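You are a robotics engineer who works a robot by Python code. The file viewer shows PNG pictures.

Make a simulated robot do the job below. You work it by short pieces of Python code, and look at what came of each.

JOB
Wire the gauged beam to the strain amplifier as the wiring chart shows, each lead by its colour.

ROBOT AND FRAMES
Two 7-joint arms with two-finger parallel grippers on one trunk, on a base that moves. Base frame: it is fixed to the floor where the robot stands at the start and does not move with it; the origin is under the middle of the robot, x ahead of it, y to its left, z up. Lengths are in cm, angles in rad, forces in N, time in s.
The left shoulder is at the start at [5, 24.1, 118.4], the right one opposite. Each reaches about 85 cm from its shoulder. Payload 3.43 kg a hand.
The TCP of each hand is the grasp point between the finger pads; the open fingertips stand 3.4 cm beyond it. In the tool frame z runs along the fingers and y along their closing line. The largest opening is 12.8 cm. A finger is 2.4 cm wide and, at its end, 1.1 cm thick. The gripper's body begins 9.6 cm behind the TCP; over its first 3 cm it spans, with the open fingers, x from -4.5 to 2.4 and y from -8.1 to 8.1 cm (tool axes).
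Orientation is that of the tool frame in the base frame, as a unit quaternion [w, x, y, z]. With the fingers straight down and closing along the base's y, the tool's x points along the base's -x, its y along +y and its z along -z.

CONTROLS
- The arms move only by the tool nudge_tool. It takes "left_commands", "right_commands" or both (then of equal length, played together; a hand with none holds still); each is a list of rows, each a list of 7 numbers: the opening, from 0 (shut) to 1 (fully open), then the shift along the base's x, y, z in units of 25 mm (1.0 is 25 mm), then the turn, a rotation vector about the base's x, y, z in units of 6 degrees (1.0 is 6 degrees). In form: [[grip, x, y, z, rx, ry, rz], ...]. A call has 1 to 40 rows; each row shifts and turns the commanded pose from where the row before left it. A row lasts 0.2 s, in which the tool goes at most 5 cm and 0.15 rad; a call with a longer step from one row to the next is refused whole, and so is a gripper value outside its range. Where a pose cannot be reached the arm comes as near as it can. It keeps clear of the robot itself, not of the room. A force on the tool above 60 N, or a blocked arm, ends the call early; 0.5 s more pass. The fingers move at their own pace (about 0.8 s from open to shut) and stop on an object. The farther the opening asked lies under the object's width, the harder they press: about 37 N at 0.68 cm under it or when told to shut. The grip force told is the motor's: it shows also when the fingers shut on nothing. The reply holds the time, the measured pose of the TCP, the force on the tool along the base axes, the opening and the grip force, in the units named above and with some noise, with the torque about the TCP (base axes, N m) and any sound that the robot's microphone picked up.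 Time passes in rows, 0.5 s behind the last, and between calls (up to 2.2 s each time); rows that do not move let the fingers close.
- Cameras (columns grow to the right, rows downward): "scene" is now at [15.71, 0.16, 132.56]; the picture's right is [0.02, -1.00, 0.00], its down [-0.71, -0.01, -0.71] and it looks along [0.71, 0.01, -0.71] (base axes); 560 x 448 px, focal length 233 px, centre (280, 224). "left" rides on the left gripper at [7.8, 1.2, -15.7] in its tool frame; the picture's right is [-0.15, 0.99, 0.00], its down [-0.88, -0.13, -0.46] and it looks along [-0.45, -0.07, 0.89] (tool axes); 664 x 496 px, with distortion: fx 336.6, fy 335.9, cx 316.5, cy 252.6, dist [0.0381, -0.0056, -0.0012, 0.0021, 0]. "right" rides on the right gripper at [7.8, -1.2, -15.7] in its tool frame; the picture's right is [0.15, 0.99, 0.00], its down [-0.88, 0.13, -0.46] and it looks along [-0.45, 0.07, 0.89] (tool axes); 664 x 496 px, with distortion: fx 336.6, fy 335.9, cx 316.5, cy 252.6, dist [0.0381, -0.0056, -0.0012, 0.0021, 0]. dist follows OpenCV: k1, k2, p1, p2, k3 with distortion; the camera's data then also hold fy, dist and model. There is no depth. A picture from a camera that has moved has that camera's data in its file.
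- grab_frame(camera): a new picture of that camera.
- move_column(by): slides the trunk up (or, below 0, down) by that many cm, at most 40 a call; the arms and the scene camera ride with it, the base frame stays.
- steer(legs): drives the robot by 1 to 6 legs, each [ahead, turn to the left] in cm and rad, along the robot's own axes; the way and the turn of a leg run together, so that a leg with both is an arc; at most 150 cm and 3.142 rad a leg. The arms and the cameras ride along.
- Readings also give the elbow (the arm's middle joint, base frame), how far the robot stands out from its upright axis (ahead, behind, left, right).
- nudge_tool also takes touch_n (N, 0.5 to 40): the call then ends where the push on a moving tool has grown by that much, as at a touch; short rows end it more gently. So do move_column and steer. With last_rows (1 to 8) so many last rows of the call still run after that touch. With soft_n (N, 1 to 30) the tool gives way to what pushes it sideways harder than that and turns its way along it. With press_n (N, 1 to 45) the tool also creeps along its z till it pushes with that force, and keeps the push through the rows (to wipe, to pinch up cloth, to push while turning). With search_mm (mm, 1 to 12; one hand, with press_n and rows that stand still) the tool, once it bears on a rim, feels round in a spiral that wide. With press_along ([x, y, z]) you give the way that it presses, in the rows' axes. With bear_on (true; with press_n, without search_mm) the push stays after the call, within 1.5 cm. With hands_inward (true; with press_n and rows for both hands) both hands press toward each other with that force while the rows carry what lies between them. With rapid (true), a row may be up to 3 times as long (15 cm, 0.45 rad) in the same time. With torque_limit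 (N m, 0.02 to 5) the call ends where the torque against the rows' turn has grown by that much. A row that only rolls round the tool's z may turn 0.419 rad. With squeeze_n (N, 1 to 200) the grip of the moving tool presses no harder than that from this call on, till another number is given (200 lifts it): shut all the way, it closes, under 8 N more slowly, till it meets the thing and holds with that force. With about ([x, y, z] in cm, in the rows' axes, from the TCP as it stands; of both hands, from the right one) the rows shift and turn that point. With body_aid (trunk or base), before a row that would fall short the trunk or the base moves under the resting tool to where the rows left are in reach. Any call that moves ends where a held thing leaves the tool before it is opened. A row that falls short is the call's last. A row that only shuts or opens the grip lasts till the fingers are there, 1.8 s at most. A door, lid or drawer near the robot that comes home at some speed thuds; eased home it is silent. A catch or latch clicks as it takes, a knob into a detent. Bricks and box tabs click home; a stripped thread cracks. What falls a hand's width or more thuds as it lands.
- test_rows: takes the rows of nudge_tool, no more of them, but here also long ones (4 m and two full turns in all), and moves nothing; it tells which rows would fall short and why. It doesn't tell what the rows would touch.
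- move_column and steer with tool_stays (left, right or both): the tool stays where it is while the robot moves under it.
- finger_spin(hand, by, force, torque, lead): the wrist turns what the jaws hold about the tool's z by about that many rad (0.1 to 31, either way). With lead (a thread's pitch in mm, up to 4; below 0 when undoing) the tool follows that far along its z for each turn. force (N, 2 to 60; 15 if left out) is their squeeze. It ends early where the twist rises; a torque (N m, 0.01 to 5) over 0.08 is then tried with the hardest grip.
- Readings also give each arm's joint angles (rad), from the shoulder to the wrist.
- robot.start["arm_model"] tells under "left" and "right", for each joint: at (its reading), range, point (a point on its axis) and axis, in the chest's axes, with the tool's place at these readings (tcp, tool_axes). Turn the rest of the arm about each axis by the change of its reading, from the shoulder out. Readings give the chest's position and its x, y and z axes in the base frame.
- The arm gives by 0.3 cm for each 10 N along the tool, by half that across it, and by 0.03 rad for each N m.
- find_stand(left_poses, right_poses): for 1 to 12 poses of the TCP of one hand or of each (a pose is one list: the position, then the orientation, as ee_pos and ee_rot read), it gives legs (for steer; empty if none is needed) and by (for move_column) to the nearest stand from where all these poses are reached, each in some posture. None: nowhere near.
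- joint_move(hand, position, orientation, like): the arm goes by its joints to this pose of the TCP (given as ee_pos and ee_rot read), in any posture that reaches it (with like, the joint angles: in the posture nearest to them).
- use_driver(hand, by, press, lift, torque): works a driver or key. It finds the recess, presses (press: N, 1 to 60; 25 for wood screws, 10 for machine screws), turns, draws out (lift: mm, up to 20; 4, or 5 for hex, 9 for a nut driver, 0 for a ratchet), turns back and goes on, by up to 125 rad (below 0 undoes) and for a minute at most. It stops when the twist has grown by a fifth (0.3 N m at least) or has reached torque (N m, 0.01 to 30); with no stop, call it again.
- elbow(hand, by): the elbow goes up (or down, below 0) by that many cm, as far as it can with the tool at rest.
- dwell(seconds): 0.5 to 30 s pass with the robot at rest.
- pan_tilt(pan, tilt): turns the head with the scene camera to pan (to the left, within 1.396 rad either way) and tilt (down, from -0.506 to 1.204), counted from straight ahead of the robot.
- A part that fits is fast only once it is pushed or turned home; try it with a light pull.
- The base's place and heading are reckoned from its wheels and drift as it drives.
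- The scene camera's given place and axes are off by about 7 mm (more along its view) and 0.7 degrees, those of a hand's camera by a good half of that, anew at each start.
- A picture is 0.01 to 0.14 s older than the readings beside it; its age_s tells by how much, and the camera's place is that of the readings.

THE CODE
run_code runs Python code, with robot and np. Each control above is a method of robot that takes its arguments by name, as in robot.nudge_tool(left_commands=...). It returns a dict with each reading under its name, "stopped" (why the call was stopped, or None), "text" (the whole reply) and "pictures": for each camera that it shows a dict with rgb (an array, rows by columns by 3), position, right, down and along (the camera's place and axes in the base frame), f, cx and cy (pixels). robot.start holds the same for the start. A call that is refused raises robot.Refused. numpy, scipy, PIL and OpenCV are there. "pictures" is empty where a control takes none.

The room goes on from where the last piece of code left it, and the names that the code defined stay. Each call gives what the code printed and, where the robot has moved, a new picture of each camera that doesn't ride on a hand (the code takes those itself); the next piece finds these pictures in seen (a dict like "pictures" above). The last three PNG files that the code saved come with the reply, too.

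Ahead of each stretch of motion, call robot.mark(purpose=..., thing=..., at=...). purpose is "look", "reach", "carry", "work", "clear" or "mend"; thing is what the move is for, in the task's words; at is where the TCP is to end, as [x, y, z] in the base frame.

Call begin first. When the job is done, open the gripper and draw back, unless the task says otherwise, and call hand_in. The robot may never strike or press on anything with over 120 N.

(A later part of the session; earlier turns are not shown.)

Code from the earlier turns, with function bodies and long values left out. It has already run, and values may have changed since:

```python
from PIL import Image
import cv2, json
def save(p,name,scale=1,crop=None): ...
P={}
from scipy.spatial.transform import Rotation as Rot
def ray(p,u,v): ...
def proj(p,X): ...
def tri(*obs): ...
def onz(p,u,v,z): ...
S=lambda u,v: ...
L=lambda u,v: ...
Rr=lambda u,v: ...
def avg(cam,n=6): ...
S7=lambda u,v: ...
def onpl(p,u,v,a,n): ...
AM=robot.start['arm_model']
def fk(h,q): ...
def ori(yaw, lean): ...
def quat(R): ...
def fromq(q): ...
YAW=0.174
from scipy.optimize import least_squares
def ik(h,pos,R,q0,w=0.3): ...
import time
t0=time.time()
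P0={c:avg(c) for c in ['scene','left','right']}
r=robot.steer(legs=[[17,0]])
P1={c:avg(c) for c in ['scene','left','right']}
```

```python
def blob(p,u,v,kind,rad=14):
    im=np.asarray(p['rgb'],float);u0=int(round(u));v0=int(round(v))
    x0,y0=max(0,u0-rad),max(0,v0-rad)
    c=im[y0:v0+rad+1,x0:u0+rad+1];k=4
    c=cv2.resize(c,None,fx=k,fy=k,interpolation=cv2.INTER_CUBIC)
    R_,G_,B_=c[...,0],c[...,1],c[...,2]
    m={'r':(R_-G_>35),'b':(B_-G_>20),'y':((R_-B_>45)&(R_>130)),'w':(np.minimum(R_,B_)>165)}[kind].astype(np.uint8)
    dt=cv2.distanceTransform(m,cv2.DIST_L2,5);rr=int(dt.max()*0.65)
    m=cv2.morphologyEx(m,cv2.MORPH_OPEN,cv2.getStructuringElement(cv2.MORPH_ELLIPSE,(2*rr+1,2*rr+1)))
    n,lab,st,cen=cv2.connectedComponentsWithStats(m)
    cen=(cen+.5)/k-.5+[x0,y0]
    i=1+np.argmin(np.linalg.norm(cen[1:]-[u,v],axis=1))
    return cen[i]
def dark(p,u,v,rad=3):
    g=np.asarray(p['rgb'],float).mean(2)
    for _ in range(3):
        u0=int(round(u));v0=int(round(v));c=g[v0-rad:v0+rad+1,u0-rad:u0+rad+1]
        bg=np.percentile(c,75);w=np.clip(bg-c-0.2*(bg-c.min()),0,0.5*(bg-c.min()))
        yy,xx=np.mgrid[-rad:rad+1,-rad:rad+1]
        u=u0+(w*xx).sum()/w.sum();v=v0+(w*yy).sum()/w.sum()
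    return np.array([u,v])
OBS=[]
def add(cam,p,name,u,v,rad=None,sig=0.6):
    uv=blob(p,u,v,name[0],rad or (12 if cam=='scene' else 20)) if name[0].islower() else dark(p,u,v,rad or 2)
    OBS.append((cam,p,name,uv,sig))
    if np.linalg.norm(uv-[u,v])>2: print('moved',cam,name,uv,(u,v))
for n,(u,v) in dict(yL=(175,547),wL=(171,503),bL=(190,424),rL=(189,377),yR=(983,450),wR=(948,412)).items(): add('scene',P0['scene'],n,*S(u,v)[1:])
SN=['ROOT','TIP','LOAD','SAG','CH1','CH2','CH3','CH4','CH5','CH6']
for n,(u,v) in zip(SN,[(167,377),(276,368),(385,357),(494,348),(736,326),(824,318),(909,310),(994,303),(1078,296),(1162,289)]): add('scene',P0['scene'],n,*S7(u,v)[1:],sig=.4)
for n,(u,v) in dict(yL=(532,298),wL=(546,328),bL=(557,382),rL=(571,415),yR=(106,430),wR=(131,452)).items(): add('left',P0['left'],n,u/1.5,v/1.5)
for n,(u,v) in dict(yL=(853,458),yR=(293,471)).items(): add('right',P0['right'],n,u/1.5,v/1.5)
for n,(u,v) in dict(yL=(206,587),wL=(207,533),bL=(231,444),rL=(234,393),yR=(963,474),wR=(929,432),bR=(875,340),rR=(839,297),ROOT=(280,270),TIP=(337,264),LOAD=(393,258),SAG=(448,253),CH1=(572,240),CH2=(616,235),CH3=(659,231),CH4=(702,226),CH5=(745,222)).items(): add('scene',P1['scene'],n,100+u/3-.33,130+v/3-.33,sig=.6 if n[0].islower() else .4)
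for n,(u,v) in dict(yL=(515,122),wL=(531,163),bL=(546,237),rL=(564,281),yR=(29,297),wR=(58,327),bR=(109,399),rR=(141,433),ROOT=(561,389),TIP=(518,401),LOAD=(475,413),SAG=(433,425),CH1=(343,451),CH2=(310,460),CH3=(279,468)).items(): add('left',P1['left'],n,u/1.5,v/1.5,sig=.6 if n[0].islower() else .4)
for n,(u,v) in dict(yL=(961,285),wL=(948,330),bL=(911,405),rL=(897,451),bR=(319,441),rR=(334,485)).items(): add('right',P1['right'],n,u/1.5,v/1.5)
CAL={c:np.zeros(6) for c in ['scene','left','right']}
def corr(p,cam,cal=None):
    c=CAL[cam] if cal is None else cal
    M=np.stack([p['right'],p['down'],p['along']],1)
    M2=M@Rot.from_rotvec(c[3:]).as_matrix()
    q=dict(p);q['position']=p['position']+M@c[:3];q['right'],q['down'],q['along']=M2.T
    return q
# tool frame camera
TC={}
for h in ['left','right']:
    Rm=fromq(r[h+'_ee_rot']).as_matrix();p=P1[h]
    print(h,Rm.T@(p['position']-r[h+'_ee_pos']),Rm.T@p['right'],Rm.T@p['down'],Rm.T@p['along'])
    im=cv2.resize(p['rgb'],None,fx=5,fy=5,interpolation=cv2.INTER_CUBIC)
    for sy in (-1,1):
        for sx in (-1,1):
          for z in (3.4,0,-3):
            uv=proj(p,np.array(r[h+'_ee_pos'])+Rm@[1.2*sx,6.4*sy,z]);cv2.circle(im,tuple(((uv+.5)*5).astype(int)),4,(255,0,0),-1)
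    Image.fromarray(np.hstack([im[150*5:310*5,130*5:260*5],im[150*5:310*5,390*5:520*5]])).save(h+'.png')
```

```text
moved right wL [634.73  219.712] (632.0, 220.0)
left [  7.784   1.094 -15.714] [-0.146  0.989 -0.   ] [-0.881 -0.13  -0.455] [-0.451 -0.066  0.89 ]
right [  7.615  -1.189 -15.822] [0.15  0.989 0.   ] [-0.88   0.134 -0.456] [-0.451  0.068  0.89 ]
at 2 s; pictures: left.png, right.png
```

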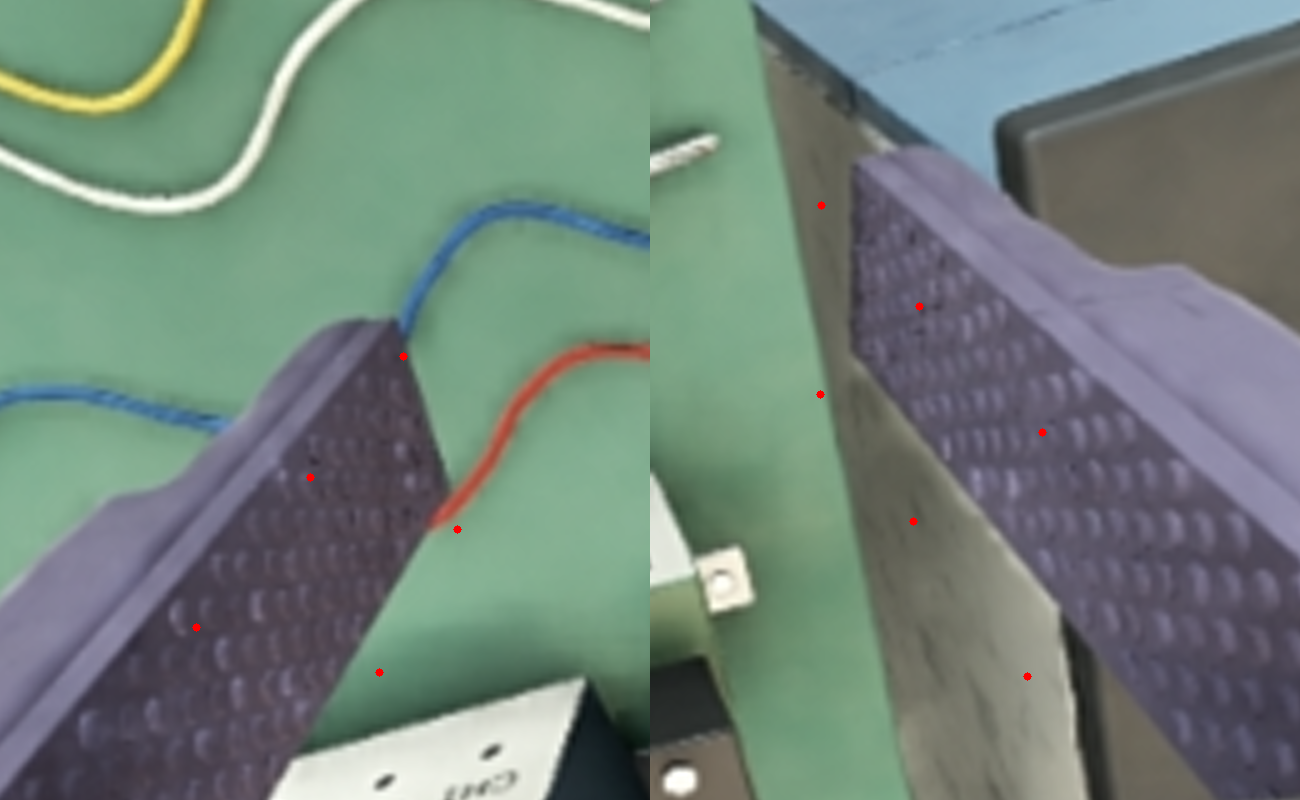

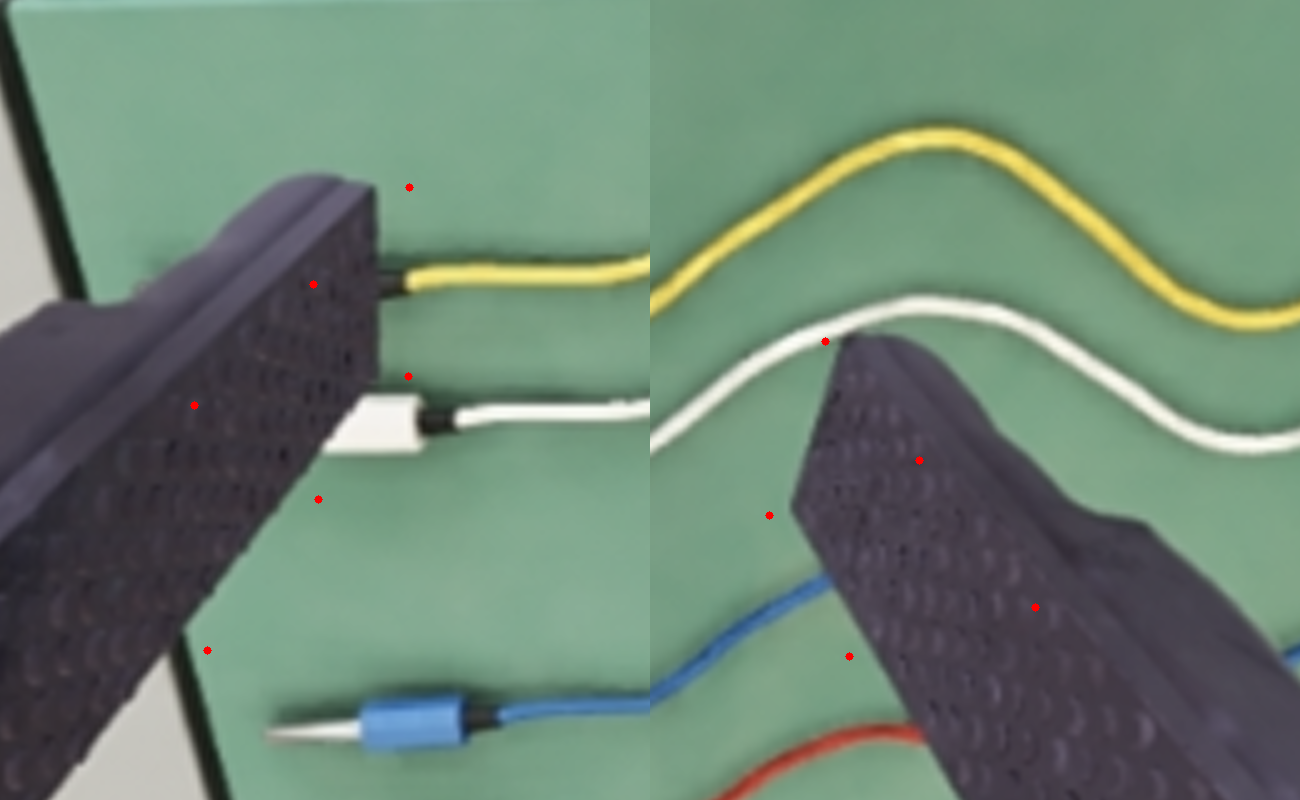

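```python
for i in range(4):
    g=robot.grab_frame(camera='right');p=g['pictures']['right'];print(p['position'],p['along'],p['right'])
print(g.keys())
for h in ['left','right']:
    for PP,rr in [(P0,robot.start),(P1,r)]:
        Rm=fromq(rr[h+'_ee_rot']).as_matrix();p=PP[h]
        pf,Mf,_=fk(h,rr[h+'_joint angles']);CA=np.array(rr['chest axes']).T
        print(h,Rm.T@(p['position']-rr[h+'_ee_pos']),p['position'],rr[h+'_ee_pos'],CA@pf+rr['chest position'])
print(P0['scene']['position'],P1['scene']['position'])
```

```text
[ 42.88 -16.44 126.95] [ 0.451  0.068 -0.89 ] [-0.146  0.989  0.002]
[ 42.88 -16.44 126.95] [ 0.451  0.068 -0.89 ] [-0.146  0.989  0.002]
[ 42.88 -16.44 126.95] [ 0.451  0.068 -0.89 ] [-0.146  0.989  0.002]
[ 42.88 -16.44 126.95] [ 0.451  0.068 -0.89 ] [-0.146  0.989  0.002]
dict_keys(['stopped', 'text', 'taken', 'pictures'])
left [  7.953   1.104 -15.574] [ 32.03  19.72 139.11] [39.95, 18.6, 123.52] [ 39.898  18.682 123.499]
left [  7.784   1.094 -15.714] [ 48.79  19.5  139.12] [56.54, 18.39, 123.39] [ 56.615  18.343 123.395]
right [  7.778  -1.134 -15.692] [ 26.19 -16.32 126.98] [33.97, -15.17, 111.29] [ 33.941 -15.104 111.347]
right [  7.615  -1.189 -15.822] [ 42.88 -16.44 126.95] [50.5, -15.25, 111.13] [ 50.588 -15.395 111.247]
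[ 15.71   0.16 132.56] [ 32.3    0.09 132.54]
at 2 s; pictures: none, as the robot has not moved
```

```python
def grab(c): return robot.grab_frame(camera=c)['pictures'][c]
def nomcam(h):
    s=1 if h=='left' else -1
    M=np.array([[-.1475*s,.989,0],[-.8805,-.1313*s,-.4555],[-.4505,-.0672*s,.8902]]).T
    U,_,Vt=np.linalg.svd(M);M=U@Vt
    p={k:v for k,v in P1[h].items() if k!='rgb'};p['position']=np.array([7.8,1.16*s,-15.7]);p['right'],p['down'],p['along']=M.T;return p
NOM={h:nomcam(h) for h in ['left','right']}
def fp(u,v): return np.array([(130+u/5 if u<650 else 390+(u-650)/5)-.5,150+v/5-.5])
FOBS=[('left',[1.2,-6.4],fp(396,318)),('left',[-1.2,-6.4],fp(452,497)),('left',[1.2,6.4],fp(853,158)),('left',[-1.2,6.4],fp(851,353)),
      ('right',[1.2,-6.4],fp(376,185)),('right',[-1.2,-6.4],fp(379,378)),('right',[1.2,6.4],fp(845,333)),('right',[-1.2,6.4],fp(790,508))]
def ba(verbose=True):
    global CAL,LM,PANEL,VC
    views=[];vid={}
    for o in OBS:
        if id(o[1]) not in vid: vid[id(o[1])]=len(views);views.append((o[0],o[1],[]))
        views[vid[id(o[1])]][2].append(o)
    pl=sorted({o[2] for o in OBS if o[2][0].islower()})
    cams=['scene','left','right']
    x0=np.r_[np.zeros(18),0,0,86.8,[0.174,79.2,10.2,4.9,79.2,-15.8,4.15,89.7,89.7]]
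    for n in pl:
        o=[o for o in OBS if o[2]==n][0];x0=np.r_[x0,onz(o[1],*o[3],86.8)[:2]]
    nv=len(x0);x0=np.r_[x0,np.zeros(6*len(views))]
    def lm(x):
        ya,u1,v1,d1,u2,v2,d2,z1,z2=x[21:30];U=np.array([np.cos(ya),np.sin(ya),0]);V=np.array([-U[1],U[0],0])
        D={n:(U*u1+V*(v1-d1*i)+[0,0,z1] if i<4 else U*u2+V*(v2-d2*(i-4))+[0,0,z2]) for i,n in enumerate(SN)}
        for i,n in enumerate(pl): D[n]=np.r_[x[30+2*i:32+2*i],x[20]]
        return D
    def f(x,det=False):
        D=lm(x);res=[];cal={c:x[6*i:6*i+6] for i,c in enumerate(cams)}
        res+=[cal['scene']/[.5,.5,.9,.01,.01,.01],cal['left']/[.3,.3,.5,.006,.006,.006],cal['right']/[.3,.3,.5,.006,.006,.006],[x[18]/.1,x[19]/.1,(x[22]-x[25])/.1,(x[28]-x[29])/.05]]
        for i,(c,p,ob) in enumerate(views):
            e=x[nv+6*i:nv+6*i+6];res.append(e/np.array([.06,.06,.06,.0015,.0015,.0015])/(3 if any(p is q for q in P0.values()) else 1))
            pp=corr(p,c,cal[c]+e);d=np.atleast_2d(proj(pp,np.array([D[o[2]] for o in ob])))-np.array([o[3] for o in ob])
            res.append((d/np.array([o[4] for o in ob])[:,None]).ravel())
            if det: print(c,len(ob),'rms',np.sqrt((d**2).mean()).round(2),'max',ob[np.abs(d).max(1).argmax()][2],np.abs(d).max().round(2),e)
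        for h,xy,uv in FOBS:
            d=proj(corr(NOM[h],h,cal[h]),np.array([xy[0],xy[1]+np.sign(xy[1])*x[19],3.4+x[18]]))-uv;res.append(d/.7)
            if det and verbose>1: print(h,xy,d)
        return np.concatenate(res)
    s=least_squares(f,x0,loss='soft_l1',f_scale=2,x_scale='jac')
    x=s.x
    if verbose: f(x,True)
    CAL={c:x[6*i:6*i+6] for i,c in enumerate(cams)};LM=lm(x);PANEL=x[21:30]
    VC={id(p):x[nv+6*i:nv+6*i+6] for i,(c,p,ob) in enumerate(views)}
    sd=np.sqrt(np.diag(np.linalg.inv(s.jac.T@s.jac)))
    print(CAL);print('tip',x[18:20],'zplug',x[20],sd[20],'panel',PANEL,sd[21:30])
ba(2)
for k,v in LM.items(): print(k,v)
```

```text
scene 16 rms 0.1 max CH1 0.24 [ 0.038  0.007 -0.043 -0.     0.     0.001]
left 6 rms 0.09 max bL 0.16 [-0.019 -0.014  0.018  0.001 -0.     0.001]
right 2 rms 0.06 max yL 0.09 [-0.026  0.043 -0.032 -0.001 -0.     0.002]
scene 17 rms 0.13 max bR 0.29 [-0.009 -0.006  0.003  0.    -0.    -0.   ]
left 15 rms 0.13 max wL 0.32 [-0.004 -0.005 -0.016  0.    -0.    -0.   ]
right 6 rms 0.13 max wL 0.29 [ 0.001 -0.002  0.022  0.    -0.    -0.   ]
left [1.2, -6.4] [0.051 0.213]
left [-1.2, -6.4] [ 0.14  -0.144]
left [1.2, 6.4] [-0.136  0.066]
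left [-1.2, 6.4] [-0.029  0.016]
right [1.2, -6.4] [-0.005 -0.329]
right [-1.2, -6.4] [0.033 0.045]
right [1.2, 6.4] [ 0.169 -0.243]
right [-1.2, 6.4] [-0.169  0.647]
{'scene': array([-0.318, -0.405, -0.394,  0.002, -0.006,  0.002]), 'left': array([-0.121,  0.408,  0.323, -0.003, -0.003,  0.   ]), 'right': array([ 0.07 ,  0.14 ,  0.55 , -0.004, -0.003,  0.009])}
tip [0.01  0.117] zplug 87.49912041836818 0.3286368829273666 panel [  0.168  79.393  11.43    4.929  79.387 -14.704   4.139  90.528  90.531] [0.005 0.268 0.362 0.038 0.274 0.385 0.031 0.342 0.341]
ROOT [76.363 24.546 90.528]
TIP [77.188 19.686 90.528]
LOAD [78.012 14.827 90.528]
SAG [78.836  9.968 90.528]
CH1 [80.728 -1.221 90.531]
CH2 [81.42  -5.302 90.531]
CH3 [82.113 -9.383 90.531]
CH4 [ 82.805 -13.463  90.531]
CH5 [ 83.497 -17.544  90.531]
CH6 [ 84.189 -21.625  90.531]
bL [60.648 24.63  87.499]
bR [ 71.624 -26.91   87.499]
rL [65.436 26.041 87.499]
rR [ 76.638 -25.47   87.499]
wL [53.659 23.961 87.499]
wR [ 62.574 -28.307  87.499]
yL [50.125 22.708 87.499]
yR [ 59.018 -29.443  87.499]
at 2 s; pictures: none, as the robot has not moved
```

```python
print('cabinet',tri((corr(P1['left'],'left'),700/1.5,268/1.5),(corr(P1['scene'],'scene'),100+78/3,130+392/3)))
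H=['left','right'];ST=r
def pose(h,rr=None):
    rr=rr or ST;return np.array(rr[h+'_ee_pos']),fromq(rr[h+'_ee_rot'])
CMD={h:pose(h) for h in H};GR={h:1.0 for h in H}
LEAN=0.28
AX=np.array([-np.cos(LEAN),0,np.sin(LEAN)]);UP=np.array([-np.sin(LEAN),0,-np.cos(LEAN)])
CORNER=np.array([1.2,0,3.4])
G=CORNER+0.5*UP+1.3*AX
def at(pt,yaw,g=None,lean=None):
    R=ori(yaw,LEAN if lean is None else lean);return np.array(pt)-R.apply(G if g is None else g),R
from scipy.interpolate import PchipInterpolator
def mkrows(paths,grips,vmax=3.5,wmax=0.13,nmin=2):
    # paths: hand -> list of (pos,Rot) waypoints (same count); smooth, eased
    hs=list(paths);W={}
    for h in hs:
        p0,R0=CMD[h];W[h]=np.array([np.r_[p0,0,0,0]]+[np.r_[p,(R*R0.inv()).as_rotvec()] for p,R in paths[h]])
    seg=np.max([np.maximum(np.linalg.norm(np.diff(W[h][:,:3],axis=0),axis=1)/vmax,np.linalg.norm(np.diff(W[h][:,3:],axis=0),axis=1)/wmax) for h in hs],0)+1e-3
    if len(seg)>1: seg=seg+0.7
    T=np.r_[0,np.cumsum(seg)];n=max(nmin,int(np.ceil(T[-1])))
    while True:
        w=np.minimum(1,np.minimum(np.arange(n)+1,n-np.arange(n))/3);s=np.r_[0,np.cumsum(w)]/w.sum()*T[-1];s[-1]=T[-1]
        out={};ok=True
        for h in hs:
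            X=PchipInterpolator(T,W[h])(s);Rs=Rot.from_rotvec(X[:,3:]);dp=np.diff(X[:,:3],axis=0);dr=(Rs[1:]*Rs[:-1].inv()).as_rotvec()
            if np.linalg.norm(dp,axis=1).max()>min(4.9,vmax*1.15) or np.linalg.norm(dr,axis=1).max()>min(.148,wmax*1.15): ok=False
            g=grips.get(h,GR[h]);gg=np.array([g(k/(n-1)) for k in range(n)]) if callable(g) else np.full(n,g)
            out[h+'_commands']=np.c_[gg,dp/2.5,dr/np.radians(6)].tolist()
        if ok: return out
        n+=1
def show(rr,hs=H):
    print('t',rr['t'],'stopped',rr['stopped'])
    for h in hs:
        p,R=pose(h,rr);print(' ',h,p,'err',p-CMD[h][0],(R*CMD[h][1].inv()).as_rotvec(),'F',rr[h+'_contact_force'],'w',rr[h+'_gripper_width'],rr[h+'_grasp_force'])
def go(paths,grips={},vmax=3.5,wmax=.13,nmin=2,test=False,still=0,**kw):
    global ST
    rows=mkrows(paths,grips,vmax,wmax,nmin)
    for k in rows: rows[k]+=[[rows[k][-1][0],0,0,0,0,0,0]]*still
    if test: print(len(list(rows.values())[0]),robot.test_rows(**rows)['text']);return
    ST=robot.nudge_tool(**rows,**kw)
    for h in paths:
        GR[h]=rows[h+'_commands'][-1][0];CMD[h]=paths[h][-1]
    show(ST,list(paths))
    if ST['stopped']:
        for h in paths: CMD[h]=(pose(h)[0],pose(h)[1])
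    return ST
YAW=PANEL[0];Z=np.array([0,0,1.])
paths={'left':[at(LM['rL']+5*Z,YAW+np.pi/2)],'right':[at(LM['rR']+5*Z,YAW-np.pi/2)]}
print(paths['left'][0][0],paths['right'][0][0])
go(paths,{'left':.25,'right':.25},test=True)
```

```text
cabinet (array([67.316, 41.038, 84.314]), [0.08, 0.08])
[65.617 24.97  95.598] [ 76.457 -24.399  95.598]
14 every row is in reach
at 2 s; pictures: scene
```

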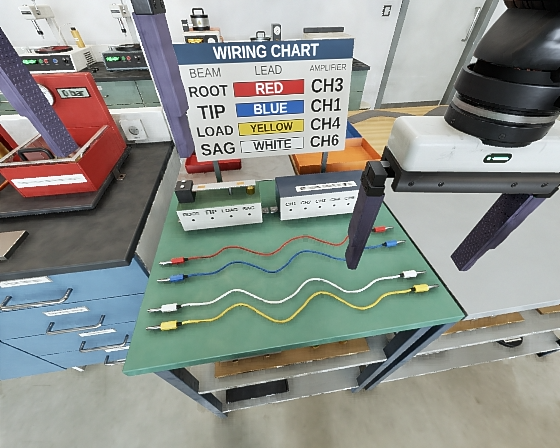

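```python
robot.mark(purpose="reach",thing="red lead",at=list(at(LM['rL'],YAW+np.pi/2)[0]))
go(paths,{'left':.25,'right':.25})
print(ST['text'])
def snap(): return {c:grab(c) for c in ['scene','left','right']}
P2=snap();save(P2['left'],'l.png',1.5);save(P2['right'],'r.png',1.5)
```

```text
t 5.1 stopped None
  left [65.76 25.09 95.41] err [ 0.143  0.12  -0.188] [ 0.006 -0.002  0.002] F [0.1, 0.1, 0.4] w 3.23 0.1
  right [ 76.39 -24.34  95.74] err [-0.067  0.059  0.142] [-0.004  0.003  0.006] F [-0.4, -0.4, 0.3] w 3.23 0.2
t: 5.1
left_ee_pos: [65.76, 25.09, 95.41]
left_ee_rot: [-0.093, 0.757, -0.638, -0.108]
left_contact_force: [0.1, 0.1, 0.4]
left_ft_torque: [0.0, -0.01, 0.01]
left_gripper_width: 3.23
left_grasp_force: 0.1
left_joint angles: [1.906, 0.592, -2.056, 1.595, -1.429, 1.532, -0.483]
left_elbow: [47.13, 39.72, 126.1]
right_ee_pos: [76.39, -24.34, 95.74]
right_ee_rot: [0.107, 0.636, 0.758, -0.092]
right_contact_force: [-0.4, -0.4, 0.3]
right_ft_torque: [-0.01, -0.02, -0.04]
right_gripper_width: 3.23
right_grasp_force: 0.2
right_joint angles: [1.627, 0.419, -1.676, 1.094, -1.735, 1.658, -1.08]
right_elbow: [50.66, -34.94, 119.7]
left joints allow a turn about the tool's z of: [2.443, -3.491]
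right joints allow a turn about the tool's z of: [4.014, -1.92]
trunk travel left (down, up): [-35.5, 4.6]
robot x, y, heading: [16.31, -0.22, 0.002]
stands out: [66.2, 28.0, 47.2, 41.5]
chest position: [16.52, -0.15, 118.36]
chest axes: [[1.0, -0.0012, 0.0001], [0.0012, 1.0, 0.0], [-0.0001, 0.0, 1.0]]
head pan, tilt: [0.017, 0.785]
at 5 s; pictures: scene, l.png, r.png
```

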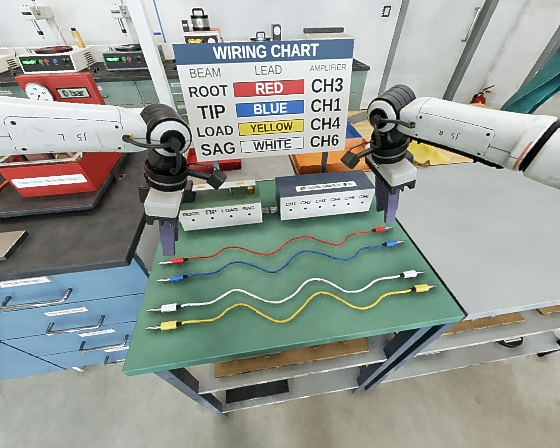

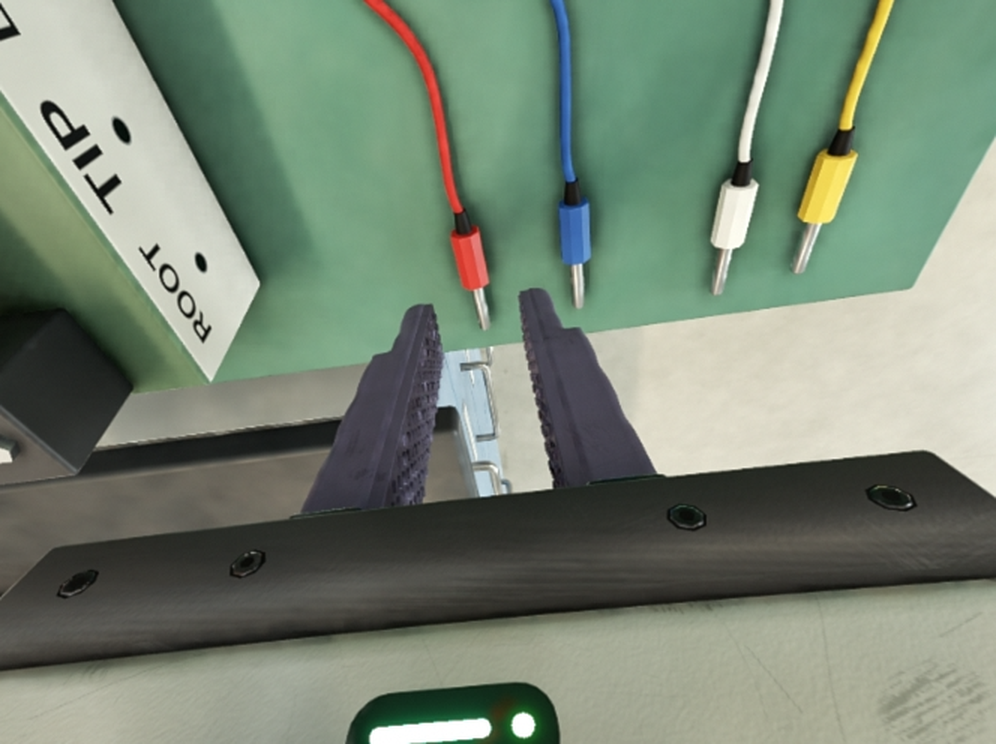

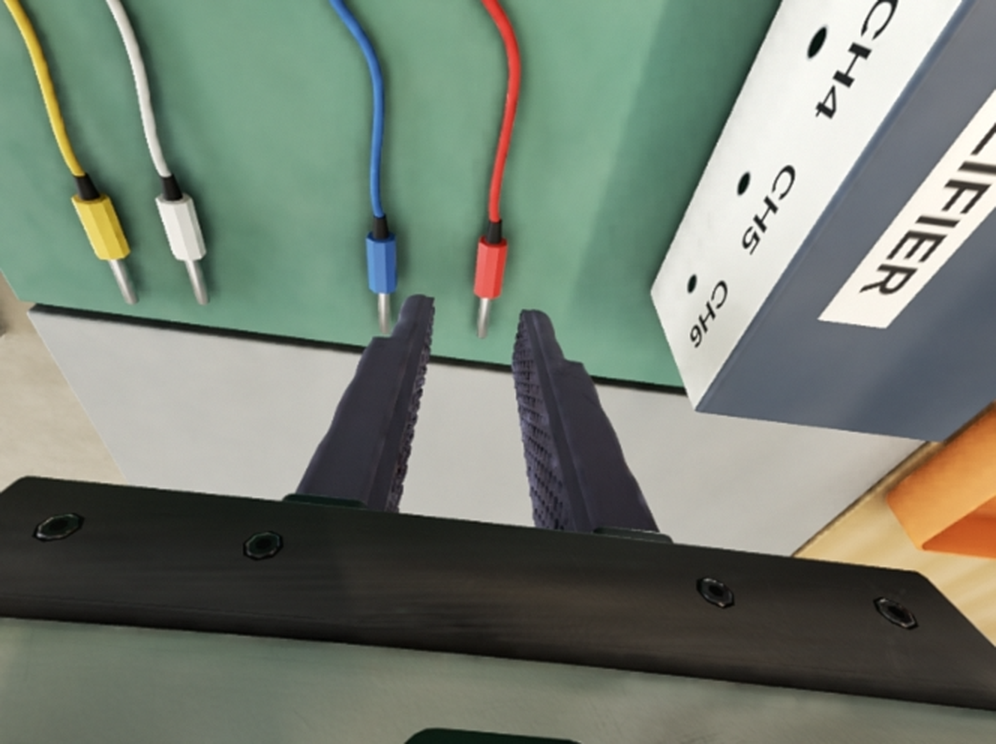

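```python
for n,(u,v) in dict(rL=(470,258),bL=(574,232),wL=(733,213),yL=(827,186)).items(): add('left',P2['left'],n,u/1.5,v/1.5,rad=34,sig=1.0)
for n,(u,v) in dict(rR=(491,267),bR=(381,263),wR=(181,226),yR=(101,226)).items(): add('right',P2['right'],n,u/1.5,v/1.5,rad=34,sig=1.0)
for n,(u,v,rad) in dict(ROOT=(201,262,9),TIP=(121,130,12)).items(): add('left',P2['left'],n,u/1.5,v/1.5,rad=rad,sig=.4)
for n,(u,v,rad) in dict(CH4=(817,42,13),CH5=(743,183,10),CH6=(692,283,8)).items(): add('right',P2['right'],n,u/1.5,v/1.5,rad=rad,sig=.4)
for n in SN[1:]: add('scene',P2['scene'],n,*proj(corr(P2['scene'],'scene'),LM[n]),sig=.4)
ba(2)
for k,v in LM.items(): print(k,v)
def crop(p,u,v,w,hh,k):
    im=Image.fromarray(p['rgb']).crop((u,v,u+w,v+hh)).resize((w*k,hh*k),Image.BICUBIC);return np.array(im)
Image.fromarray(np.hstack([crop(P2['left'],275,130,90,110,7),crop(P2['right'],275,130,90,110,7)])).save('c.png')
```

```text
moved left wL [489.119 145.223] (488.6666666666667, 142.0)
moved left yL [549.78  125.986] (551.3333333333334, 124.0)
moved right rR [326.162 179.754] (327.3333333333333, 178.0)
moved right wR [119.733 154.07 ] (120.66666666666667, 150.66666666666666)
moved right yR [ 68.596 153.201] (67.33333333333333, 150.66666666666666)
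scene 16 rms 0.13 max rL 0.31 [ 0.036  0.046 -0.112 -0.001  0.001  0.001]
left 6 rms 0.15 max wL 0.27 [-0.026 -0.058 -0.008  0.002 -0.     0.   ]
right 2 rms 0.11 max yR 0.15 [-0.045 -0.038 -0.05   0.001 -0.001  0.003]
scene 17 rms 0.17 max bR 0.46 [-0.005 -0.01   0.016  0.    -0.    -0.   ]
left 15 rms 0.16 max CH3 0.32 [ 0.008  0.003  0.007 -0.     0.    -0.   ]
right 6 rms 0.27 max wL 0.41 [-0.02  -0.02   0.036  0.    -0.001 -0.   ]
left 6 rms 0.39 max yL 0.69 [-0.026  0.027 -0.019 -0.    -0.    -0.   ]
right 7 rms 0.24 max wR 0.56 [-0.02  -0.006 -0.017  0.    -0.    -0.   ]
scene 9 rms 0.06 max LOAD 0.12 [-0.003  0.002 -0.006 -0.    -0.    -0.   ]
left [1.2, -6.4] [ 0.113 -0.068]
left [-1.2, -6.4] [ 0.083 -0.424]
left [1.2, 6.4] [-0.038  0.254]
left [-1.2, 6.4] [-0.037  0.116]
right [1.2, -6.4] [ 0.109 -0.384]
right [-1.2, -6.4] [ 0.152 -0.145]
right [1.2, 6.4] [0.238 0.071]
right [-1.2, 6.4] [-0.084  0.953]
{'scene': array([-0.286, -0.221, -0.408,  0.002, -0.005, -0.   ]), 'left': array([-0.172,  0.437,  0.284, -0.002, -0.   , -0.001]), 'right': array([ 0.199,  0.166,  0.512, -0.003, -0.009,  0.007])}
tip [0.006 0.128] zplug 86.9071648701543 0.12972457546972743 panel [  0.172  79.793  11.229   4.989  79.777 -15.224   4.191  89.898  89.896] [0.002 0.079 0.207 0.024 0.091 0.188 0.016 0.143 0.141]
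ROOT [76.691 24.727 89.898]
TIP [77.546 19.811 89.898]
LOAD [78.4   14.895 89.898]
SAG [79.254  9.979 89.898]
CH1 [81.205 -1.338 89.896]
CH2 [81.923 -5.467 89.896]
CH3 [82.641 -9.597 89.896]
CH4 [ 83.358 -13.726  89.896]
CH5 [ 84.076 -17.856  89.896]
CH6 [ 84.794 -21.985  89.896]
bL [60.804 24.792 86.907]
bR [ 72.072 -27.304  86.907]
rL [65.633 26.219 86.907]
rR [ 77.138 -25.824  86.907]
wL [53.705 24.072 86.907]
wR [ 62.812 -28.689  86.907]
yL [50.157 22.803 86.907]
yR [ 59.293 -29.875  86.907]
at 5 s; pictures: c.png
```

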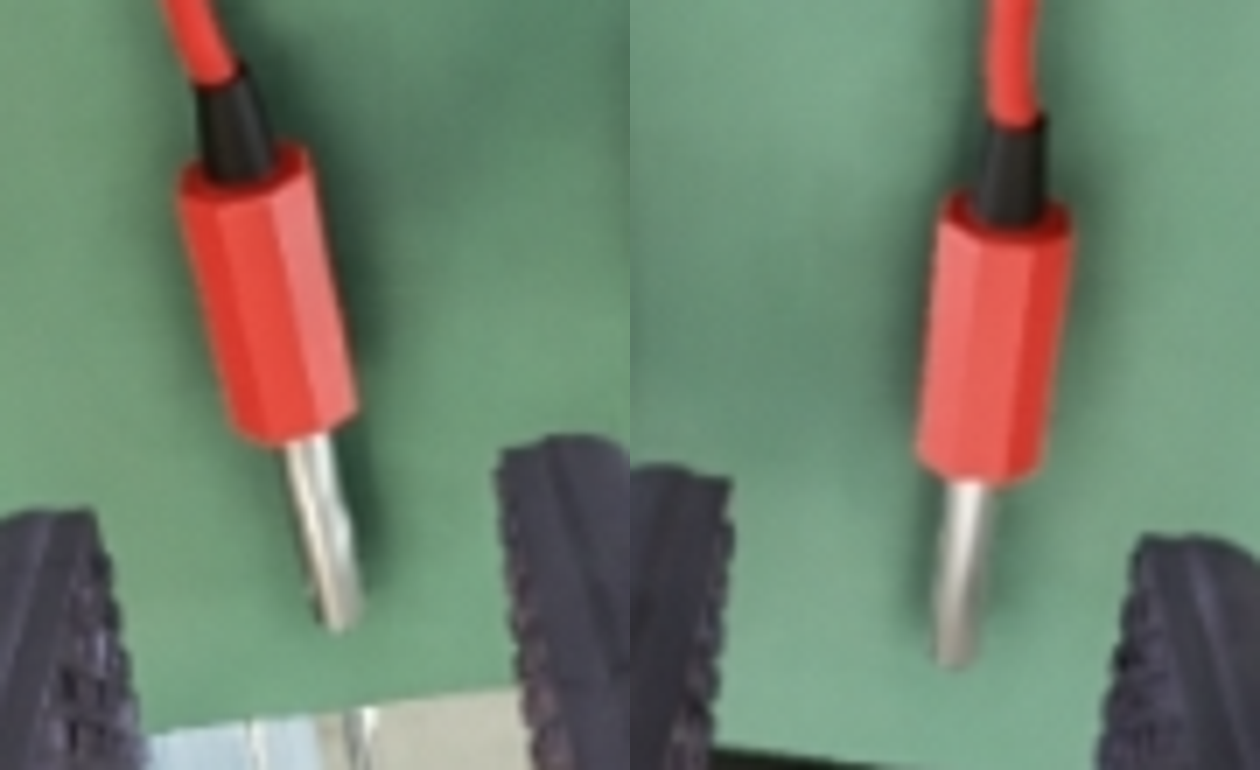

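```python
OBS=[(c,p,n,uv,(2.5 if (n[0].islower() and (p is P2['left'] or p is P2['right'])) else s)) for c,p,n,uv,s in OBS]
ba(0)
def cp(p,c): return corr(p,c,CAL[c]+VC.get(id(p),0))
zp=LM['rL'][2];print(zp)
def c7(u,v): return 275+(u%630)/7-.5,130+v/7-.5
for h,pts in dict(left=[(245,197,.65),(295,443,.65),(343,632,0),(214,72,0),(200,298,0),(333,272,0)],right=[(1005,243,.65),(980,482,.65),(953,668,0),(1016,118,0),(929,330,0),(1058,340,0)]).items():
    p=cp(P2[h],h);X=np.array([onz(p,*c7(u,v),zp+dz) for u,v,dz in pts])
    d=X[2]-X[3];d/=np.linalg.norm(d);print(h,X,(X-X[0])@d,np.arctan2(d[1],d[0])-YAW,np.linalg.norm(X[4]-X[5]),(X[0]+X[1])/2)
U=np.array([np.cos(PANEL[0]),np.sin(PANEL[0]),0]);V=np.array([-U[1],U[0],0])
print(onpl(cp(P2['left'],'left'),260/1.5,286/1.5,LM['ROOT'],U),onpl(cp(P2['left'],'left'),212/1.5,381/1.5,LM['ROOT'],U))
print(onpl(cp(P2['right'],'right'),650/1.5,290/1.5,LM['CH6'],U),onpl(cp(P2['right'],'right'),695/1.5,409/1.5,LM['CH6'],U))
def toolpose(p,h):
    M=np.stack([p['right'],p['down'],p['along']],1);N=np.stack([NOM[h][k] for k in ['right','down','along']],1)
    R=Rot.from_matrix(M@N.T);return p['position']-R.apply(NOM[h]['position']),R
for h in H:
    a,b=toolpose(P2[h],h);print(a,CMD[h][0],(b*CMD[h][1].inv()).as_rotvec())
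    pf,Mf,_=fk(h,ST[h+'_joint angles']);print(np.array(ST['chest axes']).T@pf+ST['chest position'])
print(LM['rL'],LM['rR'])
```

```text
{'scene': array([-0.277, -0.262, -0.415,  0.002, -0.005, -0.   ]), 'left': array([-0.168,  0.435,  0.276, -0.002, -0.   , -0.002]), 'right': array([ 0.196,  0.172,  0.505, -0.002, -0.009,  0.007])}
tip [0.007 0.13 ] zplug 86.94361522665251 0.14757589997124942 panel [  0.172  79.782  11.224   4.988  79.769 -15.225   4.187  89.924  89.923] [0.002 0.081 0.209 0.024 0.093 0.19  0.018 0.15  0.148]
86.94361522665251
left [[65.963 24.662 87.594]
 [65.398 27.443 87.594]
 [64.731 30.441 86.944]
 [66.26  23.718 86.944]
 [66.389 26.127 86.944]
 [65.036 25.821 86.944]] [ 0.     2.837  5.909 -0.986  1.335  1.336] 1.6264121147376334 1.3867699070410944 [65.681 26.052 87.594]
right [[ 76.777 -24.222  87.594]
 [ 77.423 -26.921  87.594]
 [ 78.061 -29.891  86.944]
 [ 76.55  -23.282  86.944]
 [ 76.454 -25.746  86.944]
 [ 77.751 -25.424  86.944]] [ 0.     2.774  5.812 -0.968  1.413  1.388] -1.514086945359991 1.3357382755876137 [ 77.1   -25.572  87.594]
[76.103 28.052 86.519] [76.113 27.995 93.469]
[ 85.237 -24.593  86.4  ] [ 85.226 -24.529  94.689]
[65.547 25.099 95.527] [65.617 24.97  95.598] [ 0.006 -0.003  0.002]
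[65.635 24.945 95.614]
[ 76.41  -24.463  95.797] [ 76.457 -24.399  95.598] [-0.003  0.004  0.006]
[ 76.401 -24.56   95.814]
[65.604 26.182 86.944] [ 77.1   -25.821  86.944]
at 5 s; pictures: none, as the robot has not moved
```

```python
CH=[]
def est(h,pic=None):
    CH.append(ST['chest position'])
    pf,Mf,_=fk(h,ST[h+'_joint angles']);a=[np.array(ST['chest axes']).T@pf+ST['chest position'],pose(h)[0]]
    a.append(toolpose(pic or grab(h),h)[0])
    return np.mean(a,0),pose(h)[1]
def sync(h,gain=0.7):
    p,R=est(h);CMD[h]=(CMD[h][0]+gain*(p-CMD[h][0]),Rot.from_rotvec(gain*(R*CMD[h][1].inv()).as_rotvec())*CMD[h][1])
for h in H: sync(h)
G=CORNER+0.5*UP+1.35*AX
tg={'left':(np.array([65.68,26.05,0]),YAW+1.61),'right':(np.array([77.1,-25.57,0]),YAW-1.512)}
rows=mkrows({h:[at(tg[h][0]+87.3*Z,tg[h][1])] for h in H},{},vmax=.6)
for k in rows: rows[k]+=[[.25,0,0,-.1/2.5,0,0,0]]*8
ST=robot.nudge_tool(**rows,touch_n=3)
for h in H: CMD[h]=est(h);print(h,CMD[h][0]+CMD[h][1].apply(CORNER))
print(ST['text'])
P3=snap()
Image.fromarray(np.hstack([crop(P3['left'],275,160,90,110,7),crop(P3['right'],275,160,90,110,7)])).save('c.png')
```

```text
left [65.947 24.721 86.15 ]
right [ 76.802 -24.209  86.11 ]
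t: 9.5
left_ee_pos: [65.93, 24.96, 89.75]
left_ee_rot: [-0.088, 0.768, -0.625, -0.107]
left_contact_force: [0.1, 0.4, 0.3]
left_ft_torque: [0.0, -0.02, -0.01]
left_gripper_width: 3.23
left_grasp_force: 0.1
left_joint angles: [1.801, 0.562, -2.103, 1.552, -1.478, 1.424, -0.438]
left_elbow: [48.4, 39.02, 123.4]
right_ee_pos: [76.88, -24.46, 89.63]
right_ee_rot: [0.106, 0.617, 0.775, -0.086]
right_contact_force: [0.1, -0.7, -0.1]
right_ft_torque: [0.01, -0.02, -0.03]
right_gripper_width: 3.23
right_grasp_force: 0.1
right_joint angles: [1.527, 0.407, -1.705, 1.061, -1.778, 1.539, -1.122]
right_elbow: [50.57, -34.34, 117.07]
left joints allow a turn about the tool's z of: [2.443, -3.491]
right joints allow a turn about the tool's z of: [4.189, -1.745]
trunk travel left (down, up): [-35.5, 4.6]
robot x, y, heading: [16.31, -0.22, 0.002]
stands out: [66.6, 28.0, 46.5, 41.2]
chest position: [16.55, -0.06, 118.41]
chest axes: [[1.0, -0.0012, 0.0], [0.0012, 1.0, 0.0], [0.0, 0.0, 1.0]]
head pan, tilt: [0.017, 0.785]
at 9 s; pictures: scene, c.png
```

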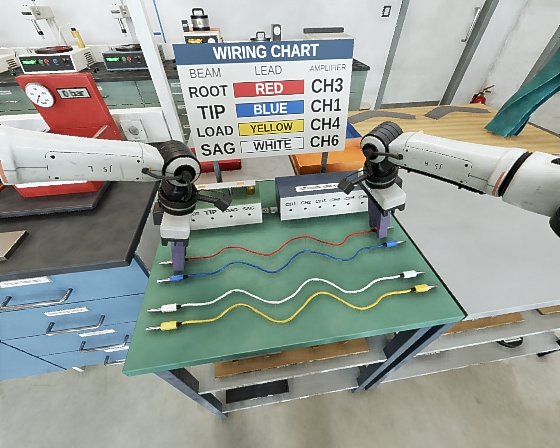

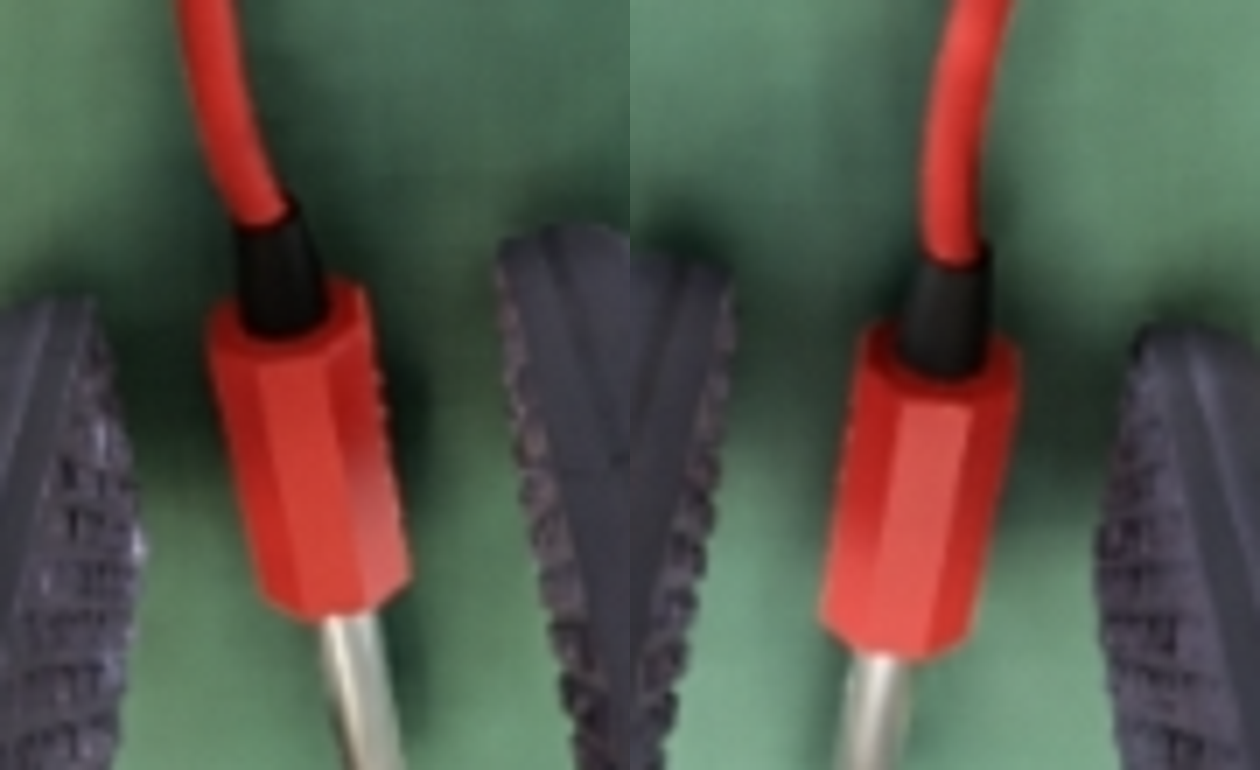

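```python
print(ST['stopped'])
def c7b(u,v): return 275+(u%630)/7-.5,160+v/7-.5
for h,a,b in [('left',(245,197),(293,364)),('left',(295,443),(340,617)),('right',(1005,243),(937,402)),('right',(980,482),(892,657))]:
    print(h,tri((cp(P2[h],h),*c7(*a)),(cp(P3[h],h),*c7b(*b))))
for h in H: print(toolpose(P3[h],h)[0],CMD[h][0])
save(P3['left'],'l.png',1.5);save(P3['right'],'r.png',1.5)
Image.fromarray(np.hstack([crop(P3['scene'],150,235,60,60,10),crop(P3['scene'],355,205,60,60,10)])).save('c.png')
```

```text
None
left (array([65.975, 24.662, 87.601]), [0.01, 0.01])
left (array([65.371, 27.66 , 87.26 ]), [0.01, 0.01])
right (array([ 76.787, -24.112,  87.777]), [0.04, 0.04])
right (array([ 77.407, -26.796,  87.776]), [0.02, 0.02])
[65.86  24.955 89.75 ] [65.898 24.936 89.749]
[ 76.874 -24.398  89.819] [ 76.863 -24.437  89.707]
at 9 s; pictures: l.png, r.png, c.png
```

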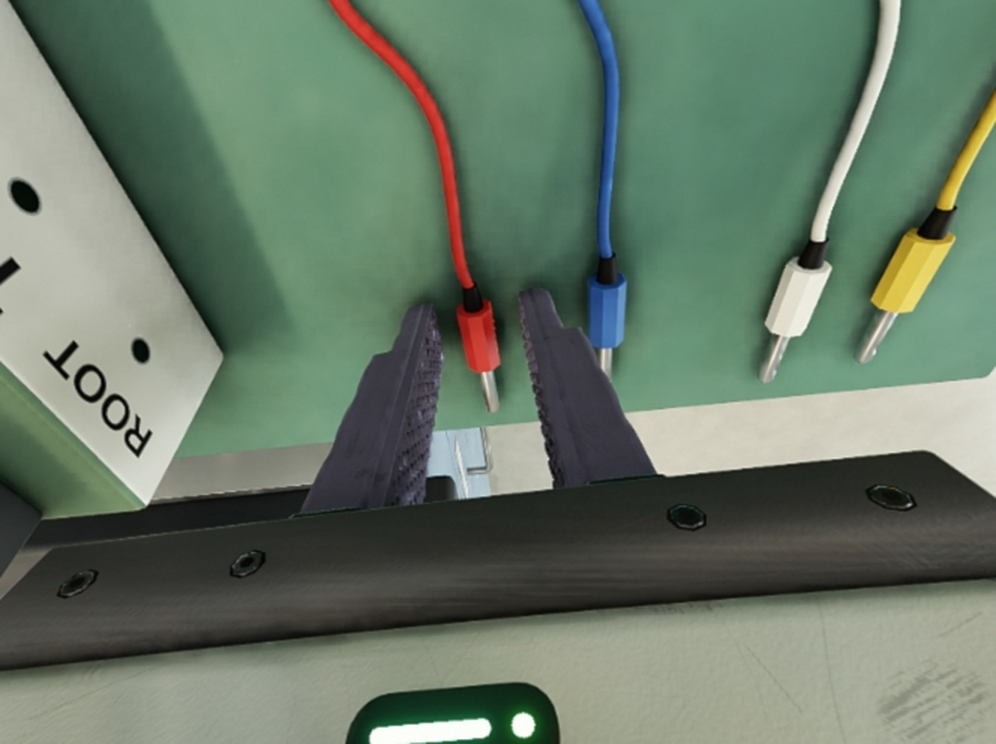

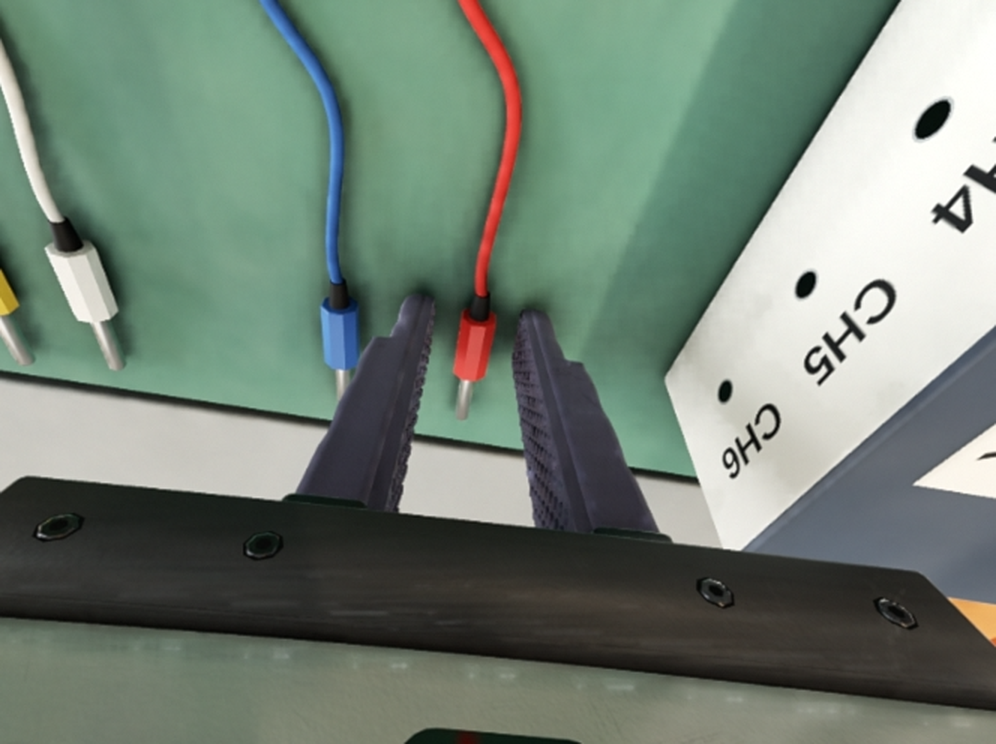

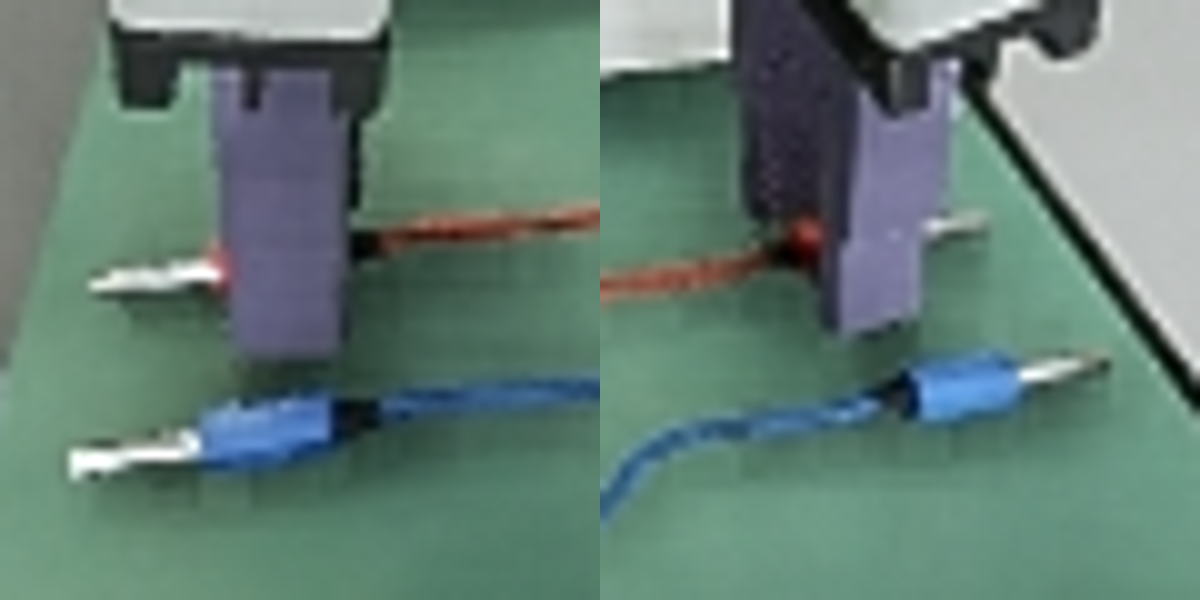

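```python
for n,(u,v,rad) in dict(ROOT=(140,351,12),TIP=(24,196,15)).items(): add('left',P3['left'],n,u/1.5,v/1.5,rad=rad,sig=.4)
for n,(u,v,rad) in dict(CH4=(932,118,18),CH5=(806,284,13),CH6=(725,391,10)).items(): add('right',P3['right'],n,u/1.5,v/1.5,rad=rad,sig=.4)
def grip(hs,g,n=1):
    global ST
    ST=robot.nudge_tool(**{h+'_commands':[[g,0,0,0,0,0,0]]*n for h in hs})
    for h in hs: GR[h]=g
    show(ST,hs)
grip(H,0)
P4=snap()
Image.fromarray(np.hstack([crop(P4['left'],275,180,90,110,7),crop(P4['right'],275,180,90,110,7)])).save('c.png')
Image.fromarray(np.hstack([crop(P3['left'],275,180,90,110,7),crop(P3['right'],275,180,90,110,7)])).save('c0.png')
ba(1)
```

```text
t 10.2 stopped None
  left [65.93 24.95 89.74] err [ 0.032  0.014 -0.009] [0. 0. 0.] F [0.0, 0.0, 0.5] w 1.17 37.1
  right [ 76.88 -24.46  89.62] err [ 0.017 -0.023 -0.087] [0. 0. 0.] F [0.4, -0.5, -0.3] w 1.16 37.0
scene 16 rms 0.11 max CH1 0.3 [ 0.04   0.042 -0.101 -0.001  0.001  0.001]
left 6 rms 0.11 max rL 0.19 [-0.03  -0.048  0.013  0.002 -0.001  0.   ]
right 2 rms 0.11 max yR 0.16 [-0.053 -0.03  -0.06   0.001 -0.001  0.002]
scene 17 rms 0.14 max bR 0.32 [-0.005 -0.01   0.015  0.    -0.    -0.   ]
left 15 rms 0.15 max wL 0.38 [ 0.003  0.006  0.01  -0.     0.    -0.   ]
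right 6 rms 0.19 max wL 0.37 [-0.021 -0.017  0.032  0.    -0.001 -0.   ]
left 6 rms 0.65 max bL 1.22 [-0.039  0.03  -0.037 -0.    -0.001 -0.   ]
right 7 rms 0.61 max bR 1.11 [ 0.01   0.006 -0.066  0.     0.    -0.   ]
scene 9 rms 0.06 max LOAD 0.12 [-0.003  0.001 -0.005 -0.    -0.    -0.   ]
left 2 rms 0.03 max ROOT 0.05 [ 0.01   0.015  0.006 -0.     0.    -0.   ]
right 3 rms 0.08 max CH4 0.15 [-0.039 -0.033  0.058  0.    -0.    -0.   ]
{'scene': array([-0.286, -0.266, -0.391,  0.003, -0.005, -0.001]), 'left': array([-0.168,  0.43 ,  0.285, -0.003, -0.   , -0.002]), 'right': array([ 0.185,  0.134,  0.529, -0.004, -0.008,  0.007])}
tip [0.003 0.123] zplug 86.97684079649682 0.1348583481693295 panel [  0.173  79.775  11.162   4.977  79.764 -15.25    4.184  89.985  89.992] [0.002 0.067 0.175 0.023 0.078 0.154 0.017 0.122 0.122]
at 10 s; pictures: scene, c.png, c0.png
```

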